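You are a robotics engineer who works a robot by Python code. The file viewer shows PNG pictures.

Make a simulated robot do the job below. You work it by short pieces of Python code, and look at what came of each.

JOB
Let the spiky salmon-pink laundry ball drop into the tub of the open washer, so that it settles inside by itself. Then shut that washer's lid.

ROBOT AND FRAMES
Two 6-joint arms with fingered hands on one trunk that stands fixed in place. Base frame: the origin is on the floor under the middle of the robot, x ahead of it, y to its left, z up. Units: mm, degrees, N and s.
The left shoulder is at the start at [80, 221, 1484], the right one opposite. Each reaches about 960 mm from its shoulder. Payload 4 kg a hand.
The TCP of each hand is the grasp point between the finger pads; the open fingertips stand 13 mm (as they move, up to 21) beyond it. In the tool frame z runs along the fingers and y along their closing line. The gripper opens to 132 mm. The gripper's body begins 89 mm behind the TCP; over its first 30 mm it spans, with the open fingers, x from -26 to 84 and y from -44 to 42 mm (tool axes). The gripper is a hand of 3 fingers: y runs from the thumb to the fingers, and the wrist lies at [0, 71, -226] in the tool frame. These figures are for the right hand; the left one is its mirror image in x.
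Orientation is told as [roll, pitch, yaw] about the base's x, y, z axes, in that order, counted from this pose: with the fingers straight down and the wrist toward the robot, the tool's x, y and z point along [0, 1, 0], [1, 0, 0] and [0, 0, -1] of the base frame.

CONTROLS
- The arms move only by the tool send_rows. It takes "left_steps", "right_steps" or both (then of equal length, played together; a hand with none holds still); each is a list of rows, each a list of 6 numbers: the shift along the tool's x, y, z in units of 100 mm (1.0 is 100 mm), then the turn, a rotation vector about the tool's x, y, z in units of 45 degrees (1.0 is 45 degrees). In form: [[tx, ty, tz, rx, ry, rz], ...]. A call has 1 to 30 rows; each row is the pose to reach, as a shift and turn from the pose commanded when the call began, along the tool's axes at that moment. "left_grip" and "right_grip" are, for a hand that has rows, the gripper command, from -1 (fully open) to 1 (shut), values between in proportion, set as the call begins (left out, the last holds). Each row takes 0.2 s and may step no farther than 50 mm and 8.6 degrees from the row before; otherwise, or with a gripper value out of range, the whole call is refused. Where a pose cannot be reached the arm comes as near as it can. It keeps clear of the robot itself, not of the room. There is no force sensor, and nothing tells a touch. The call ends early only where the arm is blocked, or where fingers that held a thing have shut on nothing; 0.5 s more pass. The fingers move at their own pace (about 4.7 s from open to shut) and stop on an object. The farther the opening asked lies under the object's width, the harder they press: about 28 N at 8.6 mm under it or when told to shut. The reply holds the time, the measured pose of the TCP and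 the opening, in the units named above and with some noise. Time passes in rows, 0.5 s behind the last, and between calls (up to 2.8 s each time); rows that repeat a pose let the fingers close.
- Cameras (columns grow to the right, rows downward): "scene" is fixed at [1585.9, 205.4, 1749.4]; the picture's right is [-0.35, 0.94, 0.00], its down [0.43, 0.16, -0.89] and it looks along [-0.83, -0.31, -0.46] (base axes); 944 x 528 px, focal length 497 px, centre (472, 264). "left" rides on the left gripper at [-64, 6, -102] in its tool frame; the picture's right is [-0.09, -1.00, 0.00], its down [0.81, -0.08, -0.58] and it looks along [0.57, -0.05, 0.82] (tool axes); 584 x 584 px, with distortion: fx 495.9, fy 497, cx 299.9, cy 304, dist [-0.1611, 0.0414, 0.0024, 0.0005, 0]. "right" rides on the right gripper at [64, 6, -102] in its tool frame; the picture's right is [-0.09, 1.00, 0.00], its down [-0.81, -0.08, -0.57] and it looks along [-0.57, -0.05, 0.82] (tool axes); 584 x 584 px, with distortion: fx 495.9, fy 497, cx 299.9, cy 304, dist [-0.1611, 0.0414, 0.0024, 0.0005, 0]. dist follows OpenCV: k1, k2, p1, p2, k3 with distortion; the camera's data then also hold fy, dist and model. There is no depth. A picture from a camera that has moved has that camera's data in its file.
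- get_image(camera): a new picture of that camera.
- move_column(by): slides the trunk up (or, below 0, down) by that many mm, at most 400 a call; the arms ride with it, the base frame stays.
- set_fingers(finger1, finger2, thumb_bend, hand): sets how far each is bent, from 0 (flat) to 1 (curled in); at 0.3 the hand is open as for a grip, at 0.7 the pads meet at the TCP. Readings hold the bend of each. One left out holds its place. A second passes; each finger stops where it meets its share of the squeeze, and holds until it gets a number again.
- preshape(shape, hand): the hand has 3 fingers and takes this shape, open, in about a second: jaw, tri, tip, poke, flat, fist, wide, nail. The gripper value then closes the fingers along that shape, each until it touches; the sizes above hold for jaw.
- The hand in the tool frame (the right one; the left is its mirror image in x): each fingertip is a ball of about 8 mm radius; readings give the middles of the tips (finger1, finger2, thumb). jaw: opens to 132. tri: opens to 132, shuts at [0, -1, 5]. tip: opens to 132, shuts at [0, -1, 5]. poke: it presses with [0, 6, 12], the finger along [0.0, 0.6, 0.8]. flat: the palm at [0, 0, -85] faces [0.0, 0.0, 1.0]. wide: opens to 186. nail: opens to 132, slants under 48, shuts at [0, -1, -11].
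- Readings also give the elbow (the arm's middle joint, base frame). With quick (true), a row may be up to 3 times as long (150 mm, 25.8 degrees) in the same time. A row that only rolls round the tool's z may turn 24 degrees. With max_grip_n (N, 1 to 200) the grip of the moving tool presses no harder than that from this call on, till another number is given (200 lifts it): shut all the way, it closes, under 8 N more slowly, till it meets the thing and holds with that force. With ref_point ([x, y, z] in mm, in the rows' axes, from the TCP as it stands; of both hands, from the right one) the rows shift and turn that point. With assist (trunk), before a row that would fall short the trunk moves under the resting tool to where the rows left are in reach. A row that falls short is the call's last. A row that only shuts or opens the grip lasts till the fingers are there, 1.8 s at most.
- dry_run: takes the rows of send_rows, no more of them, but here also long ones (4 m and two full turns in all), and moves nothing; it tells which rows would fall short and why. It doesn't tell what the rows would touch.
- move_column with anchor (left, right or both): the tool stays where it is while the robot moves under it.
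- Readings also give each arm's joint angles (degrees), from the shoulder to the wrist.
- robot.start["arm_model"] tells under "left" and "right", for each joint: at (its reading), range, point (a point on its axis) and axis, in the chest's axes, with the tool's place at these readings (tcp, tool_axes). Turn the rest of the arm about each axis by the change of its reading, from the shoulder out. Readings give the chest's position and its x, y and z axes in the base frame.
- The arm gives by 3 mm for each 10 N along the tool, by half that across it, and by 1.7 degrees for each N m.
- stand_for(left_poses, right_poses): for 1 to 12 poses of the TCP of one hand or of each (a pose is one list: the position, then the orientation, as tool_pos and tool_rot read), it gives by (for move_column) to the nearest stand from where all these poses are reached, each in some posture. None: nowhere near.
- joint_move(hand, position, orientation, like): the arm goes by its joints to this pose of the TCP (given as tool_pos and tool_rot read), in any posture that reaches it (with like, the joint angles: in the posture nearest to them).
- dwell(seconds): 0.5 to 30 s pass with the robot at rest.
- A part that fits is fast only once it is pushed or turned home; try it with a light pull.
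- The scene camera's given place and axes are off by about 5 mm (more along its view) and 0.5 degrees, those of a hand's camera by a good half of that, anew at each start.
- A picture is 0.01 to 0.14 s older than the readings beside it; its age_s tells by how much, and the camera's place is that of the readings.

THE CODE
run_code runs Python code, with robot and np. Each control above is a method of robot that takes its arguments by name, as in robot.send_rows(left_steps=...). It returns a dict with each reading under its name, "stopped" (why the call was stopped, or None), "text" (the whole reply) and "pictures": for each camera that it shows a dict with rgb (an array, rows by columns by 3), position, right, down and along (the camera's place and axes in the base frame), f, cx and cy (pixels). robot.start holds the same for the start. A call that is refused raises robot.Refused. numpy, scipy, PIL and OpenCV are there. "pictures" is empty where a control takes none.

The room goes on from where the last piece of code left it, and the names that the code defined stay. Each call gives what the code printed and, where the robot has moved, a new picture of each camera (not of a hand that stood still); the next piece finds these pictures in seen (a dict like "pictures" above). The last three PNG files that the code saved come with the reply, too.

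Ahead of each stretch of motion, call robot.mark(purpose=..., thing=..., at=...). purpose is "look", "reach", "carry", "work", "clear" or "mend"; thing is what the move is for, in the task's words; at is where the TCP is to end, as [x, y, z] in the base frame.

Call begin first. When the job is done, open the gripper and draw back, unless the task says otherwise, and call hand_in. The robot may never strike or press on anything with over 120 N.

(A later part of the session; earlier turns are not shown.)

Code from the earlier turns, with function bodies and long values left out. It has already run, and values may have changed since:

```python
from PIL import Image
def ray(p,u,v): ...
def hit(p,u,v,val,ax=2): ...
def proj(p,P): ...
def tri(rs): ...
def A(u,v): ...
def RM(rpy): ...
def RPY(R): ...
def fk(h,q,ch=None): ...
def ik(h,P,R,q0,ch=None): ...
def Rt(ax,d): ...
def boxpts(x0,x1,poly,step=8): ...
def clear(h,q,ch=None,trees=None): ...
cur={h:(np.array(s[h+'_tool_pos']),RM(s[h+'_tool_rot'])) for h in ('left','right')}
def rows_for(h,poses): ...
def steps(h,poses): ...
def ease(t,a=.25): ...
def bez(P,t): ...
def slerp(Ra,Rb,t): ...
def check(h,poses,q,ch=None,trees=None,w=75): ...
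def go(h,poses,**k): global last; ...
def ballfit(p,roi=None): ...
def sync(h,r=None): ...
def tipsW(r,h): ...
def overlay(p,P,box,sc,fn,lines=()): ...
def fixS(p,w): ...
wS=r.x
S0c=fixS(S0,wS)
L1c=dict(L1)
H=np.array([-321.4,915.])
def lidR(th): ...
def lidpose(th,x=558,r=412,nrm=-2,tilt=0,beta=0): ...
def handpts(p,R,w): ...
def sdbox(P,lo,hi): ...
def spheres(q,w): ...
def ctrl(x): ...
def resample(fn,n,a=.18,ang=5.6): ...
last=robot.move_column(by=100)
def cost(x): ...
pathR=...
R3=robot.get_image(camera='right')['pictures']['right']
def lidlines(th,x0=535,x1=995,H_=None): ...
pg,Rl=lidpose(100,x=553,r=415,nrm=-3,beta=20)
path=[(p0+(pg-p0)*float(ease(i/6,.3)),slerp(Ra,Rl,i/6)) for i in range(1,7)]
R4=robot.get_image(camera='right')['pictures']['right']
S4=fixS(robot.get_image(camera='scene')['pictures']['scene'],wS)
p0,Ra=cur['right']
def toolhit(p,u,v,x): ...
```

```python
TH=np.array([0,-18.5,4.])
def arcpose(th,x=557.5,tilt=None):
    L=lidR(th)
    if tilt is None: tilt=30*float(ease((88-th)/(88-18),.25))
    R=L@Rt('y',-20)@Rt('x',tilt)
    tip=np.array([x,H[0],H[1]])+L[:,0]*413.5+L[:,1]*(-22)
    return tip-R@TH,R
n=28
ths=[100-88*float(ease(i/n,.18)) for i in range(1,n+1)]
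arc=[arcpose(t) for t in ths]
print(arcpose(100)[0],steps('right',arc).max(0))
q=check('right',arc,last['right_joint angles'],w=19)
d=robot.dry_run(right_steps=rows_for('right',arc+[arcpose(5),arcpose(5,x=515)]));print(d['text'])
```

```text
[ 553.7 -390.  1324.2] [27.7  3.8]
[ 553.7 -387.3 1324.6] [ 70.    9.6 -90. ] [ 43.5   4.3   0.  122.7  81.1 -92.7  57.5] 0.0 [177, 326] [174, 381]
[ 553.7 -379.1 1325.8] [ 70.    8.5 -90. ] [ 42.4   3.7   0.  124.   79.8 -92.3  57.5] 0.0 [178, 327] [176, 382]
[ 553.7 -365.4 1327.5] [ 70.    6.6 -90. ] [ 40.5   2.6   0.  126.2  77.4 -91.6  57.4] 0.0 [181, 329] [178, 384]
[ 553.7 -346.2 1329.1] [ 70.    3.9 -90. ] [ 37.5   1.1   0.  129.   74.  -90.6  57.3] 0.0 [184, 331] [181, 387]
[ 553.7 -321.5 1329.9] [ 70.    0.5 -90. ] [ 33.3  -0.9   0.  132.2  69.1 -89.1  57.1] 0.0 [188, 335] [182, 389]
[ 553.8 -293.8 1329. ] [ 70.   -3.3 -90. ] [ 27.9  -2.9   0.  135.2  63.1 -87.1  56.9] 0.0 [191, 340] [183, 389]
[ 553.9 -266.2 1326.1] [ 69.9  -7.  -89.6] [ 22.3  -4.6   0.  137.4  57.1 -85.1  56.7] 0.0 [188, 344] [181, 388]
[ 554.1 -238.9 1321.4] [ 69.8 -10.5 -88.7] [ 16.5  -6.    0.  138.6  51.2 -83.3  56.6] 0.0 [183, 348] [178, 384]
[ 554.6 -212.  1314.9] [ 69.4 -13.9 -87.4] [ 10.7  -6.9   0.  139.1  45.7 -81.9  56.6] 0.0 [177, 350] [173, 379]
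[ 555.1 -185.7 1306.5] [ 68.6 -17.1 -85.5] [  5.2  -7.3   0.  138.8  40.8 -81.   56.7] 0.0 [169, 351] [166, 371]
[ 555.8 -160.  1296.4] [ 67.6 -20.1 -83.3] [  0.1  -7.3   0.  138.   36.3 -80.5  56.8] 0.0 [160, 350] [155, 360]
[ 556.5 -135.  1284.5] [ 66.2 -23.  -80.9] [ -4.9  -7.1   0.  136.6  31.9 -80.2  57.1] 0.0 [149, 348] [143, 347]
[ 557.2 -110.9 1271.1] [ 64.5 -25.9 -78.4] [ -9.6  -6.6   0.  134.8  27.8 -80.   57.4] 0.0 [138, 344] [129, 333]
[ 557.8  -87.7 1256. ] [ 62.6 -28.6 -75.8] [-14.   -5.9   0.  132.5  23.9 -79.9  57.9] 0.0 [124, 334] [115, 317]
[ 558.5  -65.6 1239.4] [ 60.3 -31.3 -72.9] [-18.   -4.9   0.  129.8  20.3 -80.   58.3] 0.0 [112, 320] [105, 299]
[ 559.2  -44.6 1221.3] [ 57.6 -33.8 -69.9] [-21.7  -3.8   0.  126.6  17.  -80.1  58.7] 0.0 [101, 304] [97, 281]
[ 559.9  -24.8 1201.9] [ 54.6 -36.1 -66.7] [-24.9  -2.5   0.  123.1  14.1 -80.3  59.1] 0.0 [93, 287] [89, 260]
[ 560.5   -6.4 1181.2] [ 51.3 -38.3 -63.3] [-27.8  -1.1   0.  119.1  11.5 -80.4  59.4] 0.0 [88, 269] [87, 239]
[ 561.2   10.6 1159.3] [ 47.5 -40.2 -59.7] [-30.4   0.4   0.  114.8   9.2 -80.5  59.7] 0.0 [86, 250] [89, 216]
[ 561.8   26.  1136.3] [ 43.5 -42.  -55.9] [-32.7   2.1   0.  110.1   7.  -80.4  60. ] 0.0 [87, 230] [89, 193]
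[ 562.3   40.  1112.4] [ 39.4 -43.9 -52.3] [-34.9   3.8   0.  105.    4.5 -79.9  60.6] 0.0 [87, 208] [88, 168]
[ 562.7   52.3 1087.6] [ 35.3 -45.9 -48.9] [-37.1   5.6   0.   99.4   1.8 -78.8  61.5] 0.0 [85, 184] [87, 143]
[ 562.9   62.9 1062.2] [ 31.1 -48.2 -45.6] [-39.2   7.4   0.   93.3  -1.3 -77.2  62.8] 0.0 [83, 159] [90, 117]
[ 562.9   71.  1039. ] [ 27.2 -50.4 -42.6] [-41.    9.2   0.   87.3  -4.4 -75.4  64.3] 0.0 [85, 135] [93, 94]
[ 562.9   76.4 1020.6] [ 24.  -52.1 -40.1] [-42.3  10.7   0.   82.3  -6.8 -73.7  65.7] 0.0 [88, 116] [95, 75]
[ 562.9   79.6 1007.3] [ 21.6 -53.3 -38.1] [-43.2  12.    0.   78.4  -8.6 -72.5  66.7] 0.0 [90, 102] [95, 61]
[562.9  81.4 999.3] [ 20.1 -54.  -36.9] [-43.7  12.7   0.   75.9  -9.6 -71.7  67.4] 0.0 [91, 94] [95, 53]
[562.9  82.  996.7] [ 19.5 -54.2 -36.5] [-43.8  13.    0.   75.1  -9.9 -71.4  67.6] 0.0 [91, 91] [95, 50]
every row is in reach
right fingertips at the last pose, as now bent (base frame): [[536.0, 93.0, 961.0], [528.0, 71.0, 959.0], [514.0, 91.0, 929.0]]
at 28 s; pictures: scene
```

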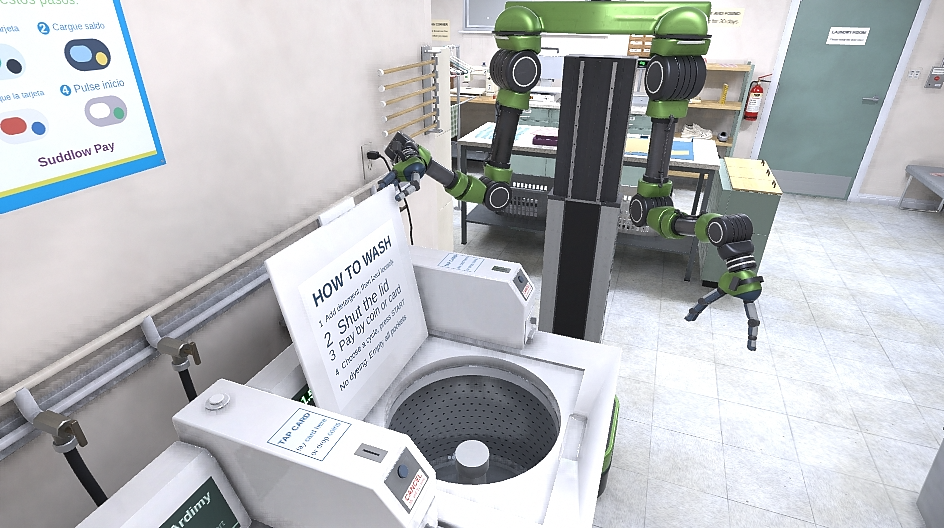

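```python
robot.mark(purpose='work',thing="washer's lid",at=[float(v) for v in arcpose(5.3)[0]])
go('right',arc)
R5=robot.get_image(camera='right')['pictures']['right']
overlay(R5,tipsW(last,'right'),(0,0,584,584),2,'a.png',lidlines(11.4))
S5=fixS(robot.get_image(camera='scene')['pictures']['scene'],wS)
overlay(S5,tipsW(last,'right'),(510,280,630,400),9,'b.png',lidlines(11.4))
print(tipsW(last,'right'))
```

```text
time_s: 34.3
left_tool_pos: [470.1, 420.7, 1068.9]
left_tool_rot: [19.8, 0.0, -121.7]
left_gripper_width: 131.7
left_shape: jaw
left_bend: [0.3, 0.3, 0.3]
left_fingertips: [[-12.0, 74.9, 4.5], [12.5, 74.2, 5.2], [-0.4, -75.3, 4.7]]
left_joint angles: [32.1, -5.7, 0.0, 114.9, -3.1, -65.3, -146.4]
left_elbow: [81.0, 220.2, 1205.9]
right_tool_pos: [560.8, 81.9, 994.4]
right_tool_rot: [19.2, -54.3, -35.9]
right_gripper_width: 20.1
right_shape: jaw
right_bend: [0.64, 0.64, 0.64]
right_fingertips: [[12.5, 18.0, 4.9], [-11.3, 18.1, 5.9], [-0.1, -19.2, 4.3]]
right_joint angles: [-44.1, 12.2, 0.0, 76.1, -10.1, -71.6, 67.5]
right_elbow: [160.8, -139.4, 1226.3]
right joints allow a turn about the tool's z of: [70.0, -260.0]
trunk travel left (down, up): [-837.0, 3.0]
chest position: [3.6, 2.6, 1584.0]
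chest axes: [[1.0, 0.0, -0.0023], [0.0, 1.0, -0.0015], [0.0023, 0.0015, 1.0]]
commanded [562.9  82.  996.7] [ 19.5 -54.2 -36.5]
[[ 577.5   86.4 1008.7]
 [ 570.3   64.2 1003.7]
 [ 555.2   87.6  976.4]]
at 34 s; pictures: scene, right, a.png, b.png
```

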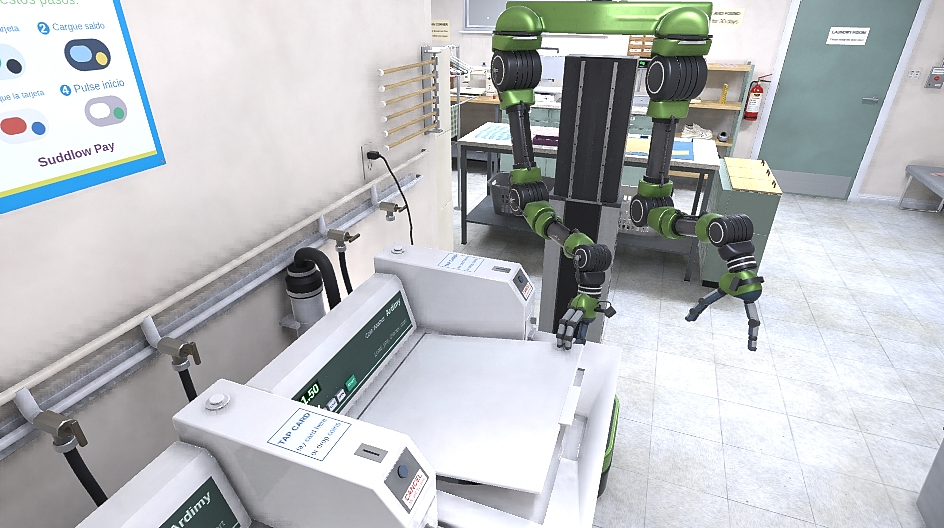

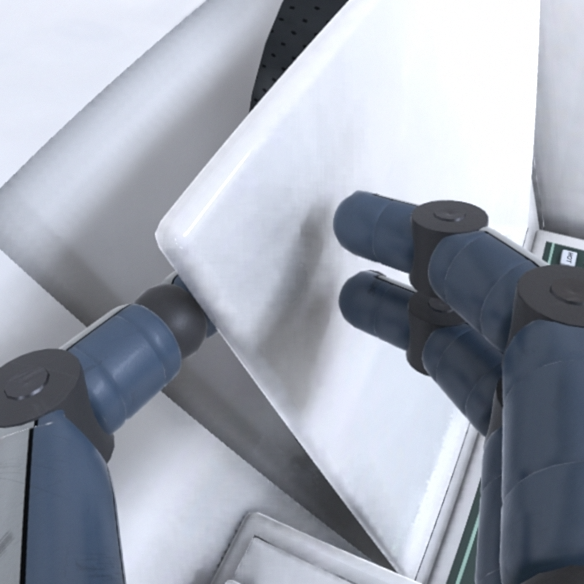

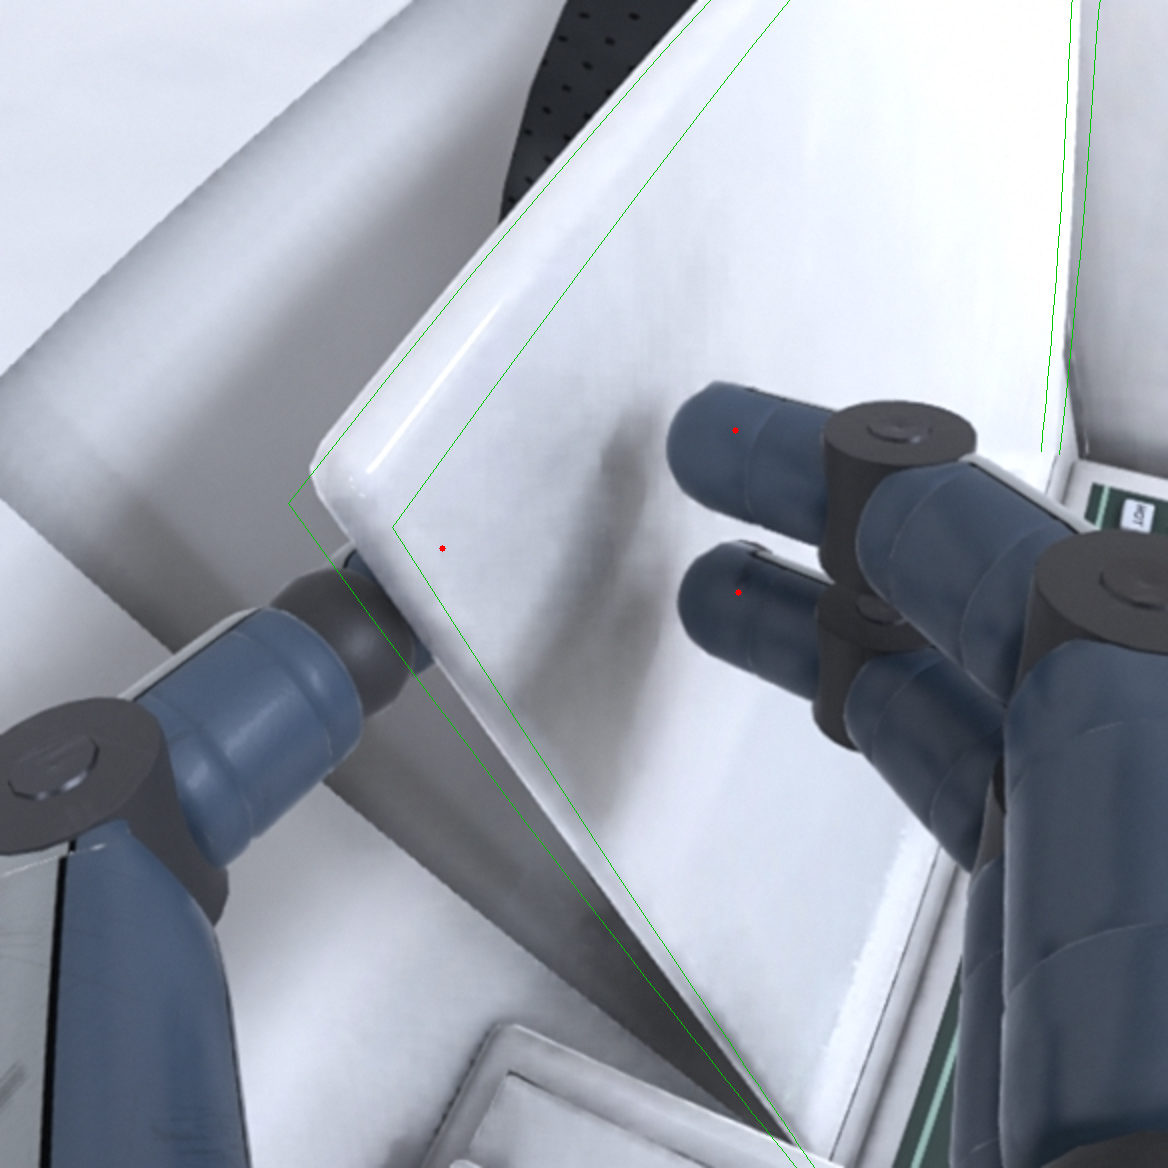

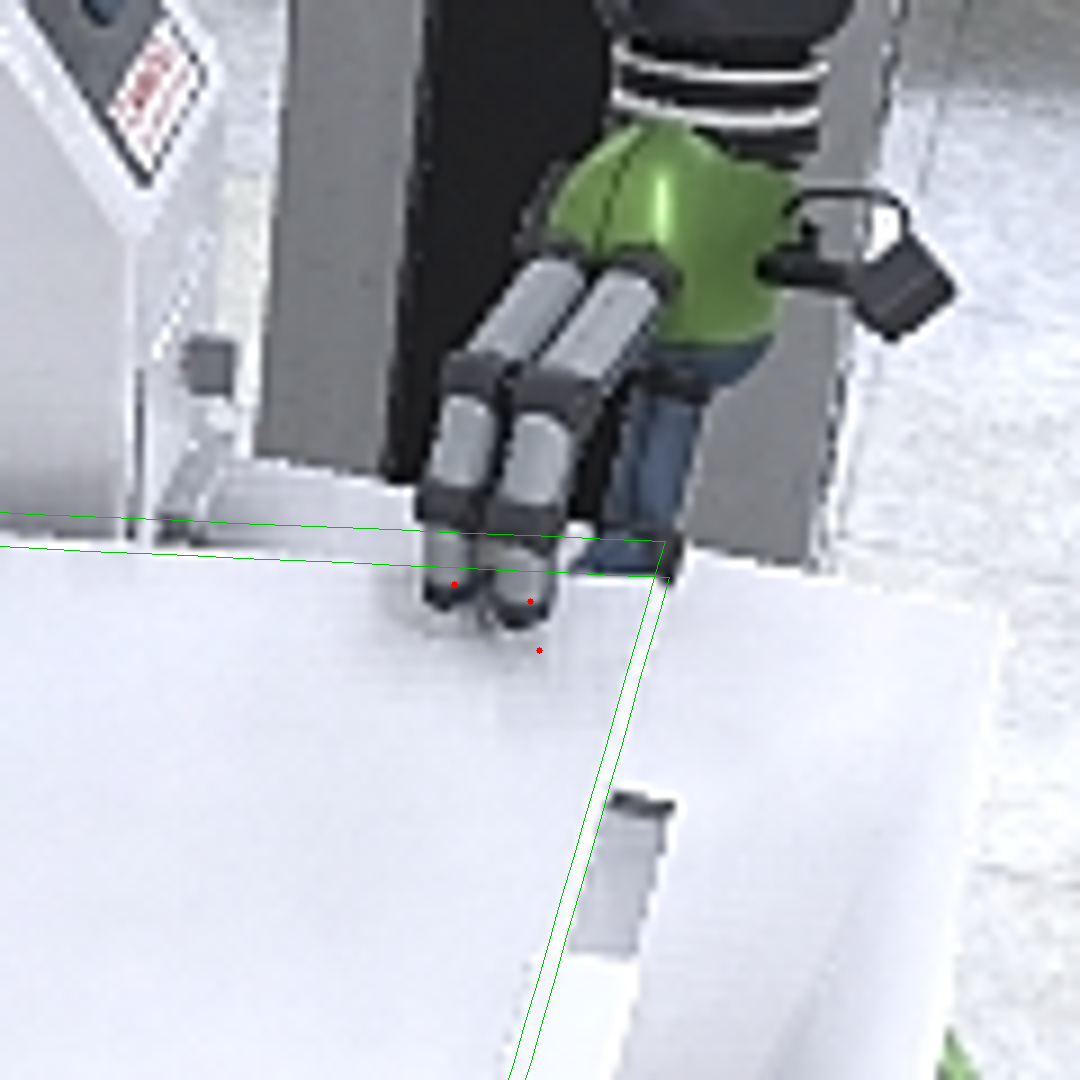

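```python
for z in (912,916,920,924):
    print(z,'R5 side',[round(hit(R5,u,v,z)[0],1) for u,v in ((2,250),(85,324),(165,391),(330,521))],'front',[round(hit(R5,u,v,z)[1],1) for u,v in ((2,186),(205,2))],
      'S',hit(S0c,584.6,368.7,z)[:2],'L1',[round(hit(L1c,u,v,z)[0],1) for u,v in ((300,229),(200,263))],[round(hit(L1c,u,v,z)[1],1) for u,v in ((375,218),(435,368))])
```

```text
912 R5 side [np.float64(538.3), np.float64(538.4), np.float64(538.9), np.float64(540.9)] front [np.float64(125.6), np.float64(125.2)] S [526.6 127.6] L1 [np.float64(541.4), np.float64(540.4)] [np.float64(128.5), np.float64(126.1)]
916 R5 side [np.float64(537.3), np.float64(537.4), np.float64(538.0), np.float64(539.9)] front [np.float64(126.4), np.float64(126.0)] S [531.6 128. ] L1 [np.float64(538.5), np.float64(537.5)] [np.float64(129.1), np.float64(126.8)]
920 R5 side [np.float64(536.4), np.float64(536.5), np.float64(537.0), np.float64(538.9)] front [np.float64(127.2), np.float64(126.8)] S [536.7 128.4] L1 [np.float64(535.6), np.float64(534.7)] [np.float64(129.8), np.float64(127.5)]
924 R5 side [np.float64(535.5), np.float64(535.6), np.float64(536.1), np.float64(537.9)] front [np.float64(128.0), np.float64(127.6)] S [541.7 128.7] L1 [np.float64(532.8), np.float64(531.8)] [np.float64(130.4), np.float64(128.2)]
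at 34 s; pictures: none, as the robot has not moved
```

```python
sync('right');p0,Ra=cur['right']
off=p0-arcpose(12)[0]
thE=5.55;print(arcpose(thE)[0]+arcpose(thE)[1]@TH)
path=[]
for i in range(1,8):
    t=float(ease(i/7,.35));p,R=arcpose(12+(thE-12)*t,x=557.5-7*t);path.append((p+off*(1-t),R))
for x in (546,542,538.5,535.5,533,530.5,528,525,521,516,513):
    path.append(arcpose(thE,x=x))
print(steps('right',path).max(0))
robot.mark(purpose='work',thing="washer's lid",at=[float(v) for v in path[-1][0]])
go('right',path)
print(tipsW(last,'right'))
```

```text
[557.5  92.3 933.1]
[9.7 1.4]
time_s: 39.2
left_tool_pos: [469.7, 420.5, 1069.1]
left_tool_rot: [19.8, 0.0, -121.7]
left_gripper_width: 131.7
left_shape: jaw
left_bend: [0.3, 0.3, 0.3]
left_fingertips: [[-12.0, 74.9, 4.5], [12.5, 74.2, 5.2], [-0.4, -75.3, 4.7]]
left_joint angles: [32.1, -5.6, 0.0, 114.7, -3.1, -65.3, -146.4]
left_elbow: [80.4, 222.0, 1206.1]
right_tool_pos: [519.4, 87.5, 953.5]
right_tool_rot: [10.0, -57.6, -28.9]
right_gripper_width: 19.6
right_shape: jaw
right_bend: [0.64, 0.64, 0.64]
right_fingertips: [[12.5, 18.0, 4.9], [-11.3, 18.1, 5.9], [-0.1, -19.2, 4.3]]
right_joint angles: [-50.3, 12.5, 0.0, 68.2, -16.3, -70.2, 75.8]
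right_elbow: [155.9, -130.3, 1226.0]
right joints allow a turn about the tool's z of: [70.0, -90.0]
trunk travel left (down, up): [-837.0, 3.0]
chest position: [3.4, 1.1, 1583.5]
chest axes: [[1.0, 0.0, -0.0015], [0.0, 1.0, -0.001], [0.0015, 0.001, 1.0]]
commanded [518.4  88.6 950.8] [  9.8 -57.7 -28.4]
[[536.2  93.3 967.3]
 [528.8  70.8 964.6]
 [513.8  91.3 935. ]]
at 39 s; pictures: scene, right
```

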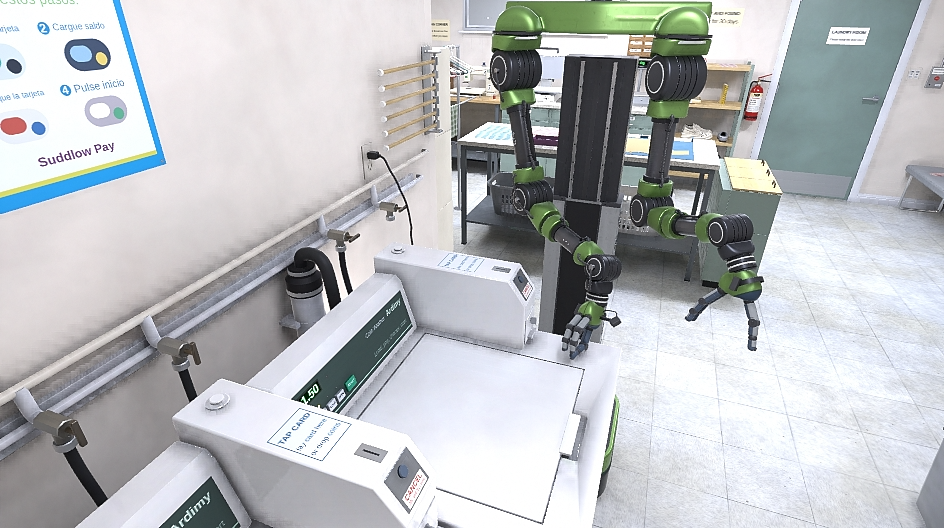

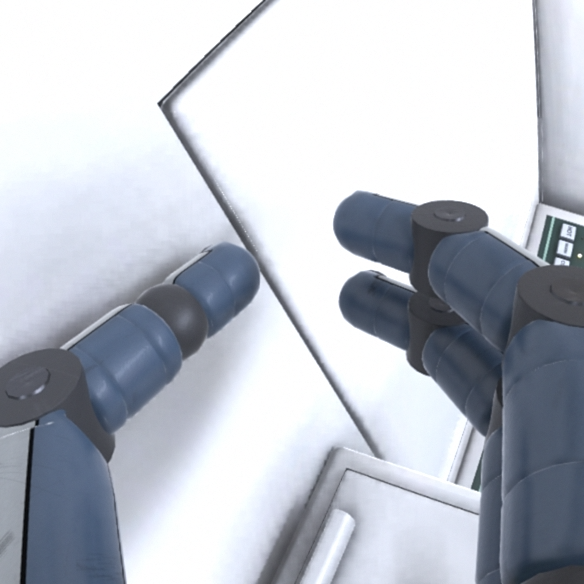

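```python
sync('right');p0,Ra=cur['right']
E2=np.array([490,70,1140.])
ts_=[.06,.19,.36,.54,.71,.86,.96,1]
path=[(bez([p0,p0+[0,0,95],E2],t),Ra) for t in ts_]
print(steps('right',path).max(0));q=check('right',path,last['right_joint angles'],w=60);print(fk('right',q)[2][3])
d=robot.dry_run(right_steps=rows_for('right',path));print(d['text'])
if 'every row is in reach' in d['text'] and clear('right',q)[0]>50:
    robot.mark(purpose='clear',thing="washer's lid",at=[float(v) for v in E2])
    go('right',path,right_grip=-1)
S6=robot.get_image(camera='scene')['pictures']['scene']
Image.fromarray(S6['rgb']).crop((280,220,660,528)).resize((1330,1078),Image.LANCZOS).save('a.png')
```

```text
[34.1  0. ]
[519.3  87.4 964.9] [ 10.  -57.6 -28.9] [-50.   12.4   0.   70.1 -15.9 -72.   74.9] 0.0 [96, 57] [82, -3]
[518.3  86.9 989.5] [ 10.  -57.6 -28.9] [-50.1  11.3   0.   75.7 -15.6 -76.4  73.6] 0.0 [101, 82] [87, 8]
[ 515.6   85.2 1021.4] [ 10.  -57.6 -28.9] [-50.2  10.2   0.   82.5 -15.3 -81.9  72.2] 0.0 [106, 113] [91, 40]
[ 510.8   82.4 1055.1] [ 10.  -57.6 -28.9] [-50.5   9.4   0.   89.2 -15.2 -87.6  70.9] 0.0 [112, 147] [96, 74]
[ 504.6   78.7 1086.6] [ 10.  -57.6 -28.9] [-50.8   8.7   0.   95.3 -15.3 -93.   69.8] 0.0 [121, 179] [108, 105]
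[ 497.7   74.6 1114.3] [ 10.  -57.6 -28.9] [-51.1   8.3   0.  100.5 -15.5 -97.7  68.8] 0.0 [133, 206] [117, 133]
[ 492.3   71.4 1132.7] [ 10.  -57.6 -28.9] [ -51.4    8.2    0.   103.9  -15.7 -100.9   68.2] 0.0 [141, 225] [118, 151]
[ 490.   70. 1140.] [ 10.  -57.6 -28.9] [ -51.6    8.1    0.   105.2  -15.8 -102.1   68. ] 0.0 [145, 232] [118, 159]
[ 135.5 -149.9 1218.1]
every row is in reach
right fingertips at the last pose, as now bent (base frame): [[507.0, 75.0, 1154.0], [498.0, 53.0, 1151.0], [484.0, 74.0, 1122.0]]
time_s: 41.3
left_tool_pos: [469.8, 420.5, 1069.0]
left_tool_rot: [19.8, 0.0, -121.7]
left_gripper_width: 131.7
left_shape: jaw
left_bend: [0.3, 0.3, 0.3]
left_fingertips: [[-12.0, 74.9, 4.5], [12.5, 74.2, 5.2], [-0.4, -75.3, 4.7]]
left_joint angles: [32.1, -5.5, 0.0, 114.7, -3.1, -65.3, -146.4]
left_elbow: [80.4, 222.0, 1206.1]
right_tool_pos: [490.6, 71.5, 1140.2]
right_tool_rot: [10.0, -57.6, -28.9]
right_gripper_width: 131.6
right_shape: jaw
right_bend: [0.3, 0.3, 0.3]
right_fingertips: [[12.1, 74.4, 5.0], [-11.3, 74.6, 5.9], [0.2, -74.5, 4.1]]
right_joint angles: [-51.8, 7.9, 0.0, 105.6, -15.9, -102.3, 68.2]
right_elbow: [133.9, -149.6, 1218.2]
right joints allow a turn about the tool's z of: [90.0, -20.0]
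trunk travel left (down, up): [-837.0, 3.0]
chest position: [3.3, 1.1, 1583.5]
chest axes: [[1.0, 0.0, -0.0015], [0.0, 1.0, -0.001], [0.0015, 0.001, 1.0]]
commanded [ 490.   70. 1140.] [ 10.  -57.6 -28.9]
at 41 s; pictures: scene, right, a.png
```

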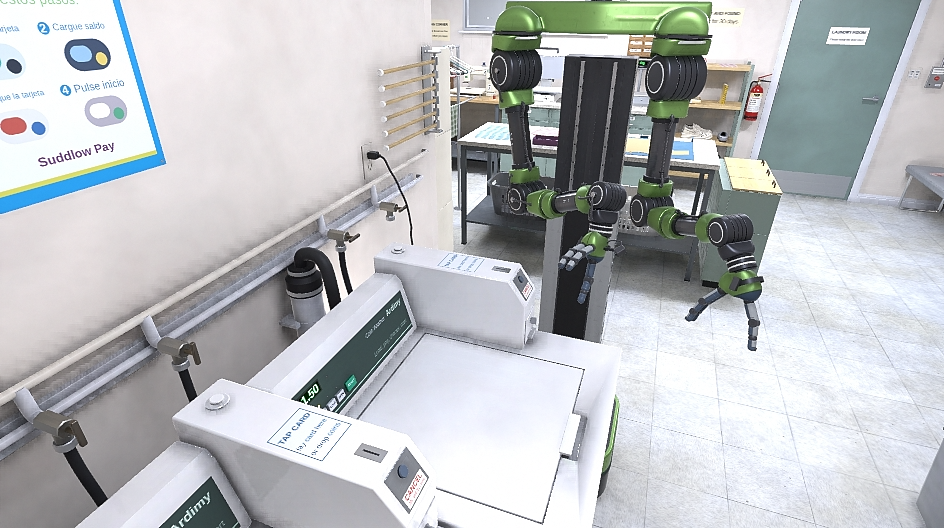

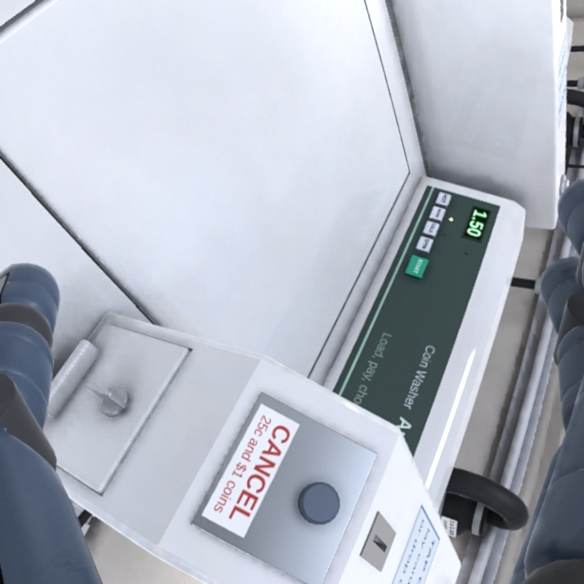

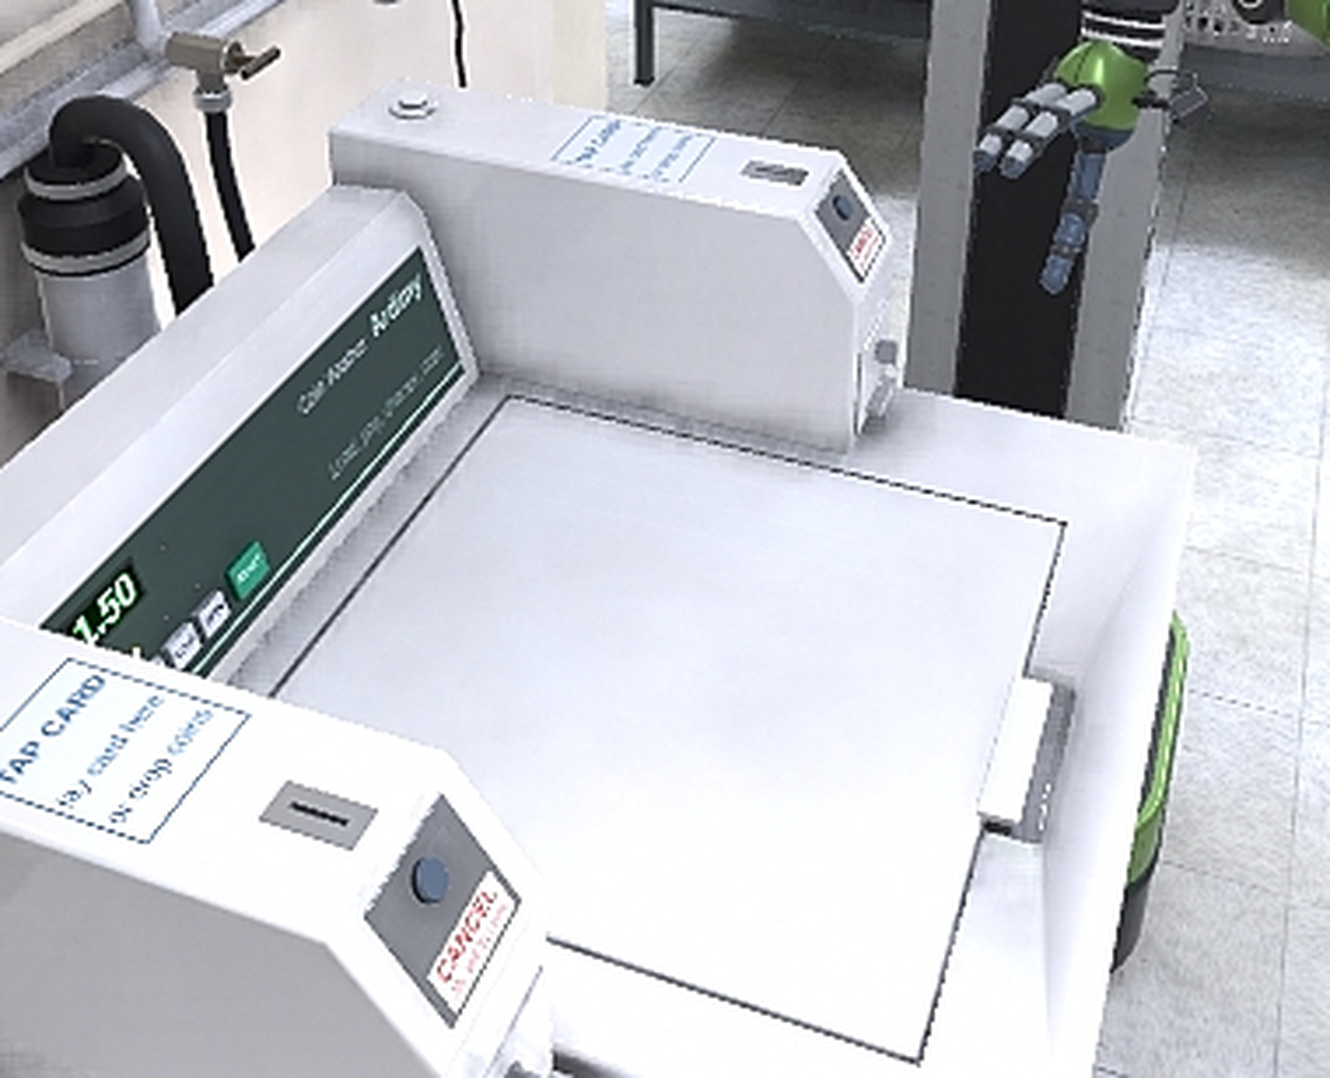

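Request:
hand_in()

```text
Handed in.
```

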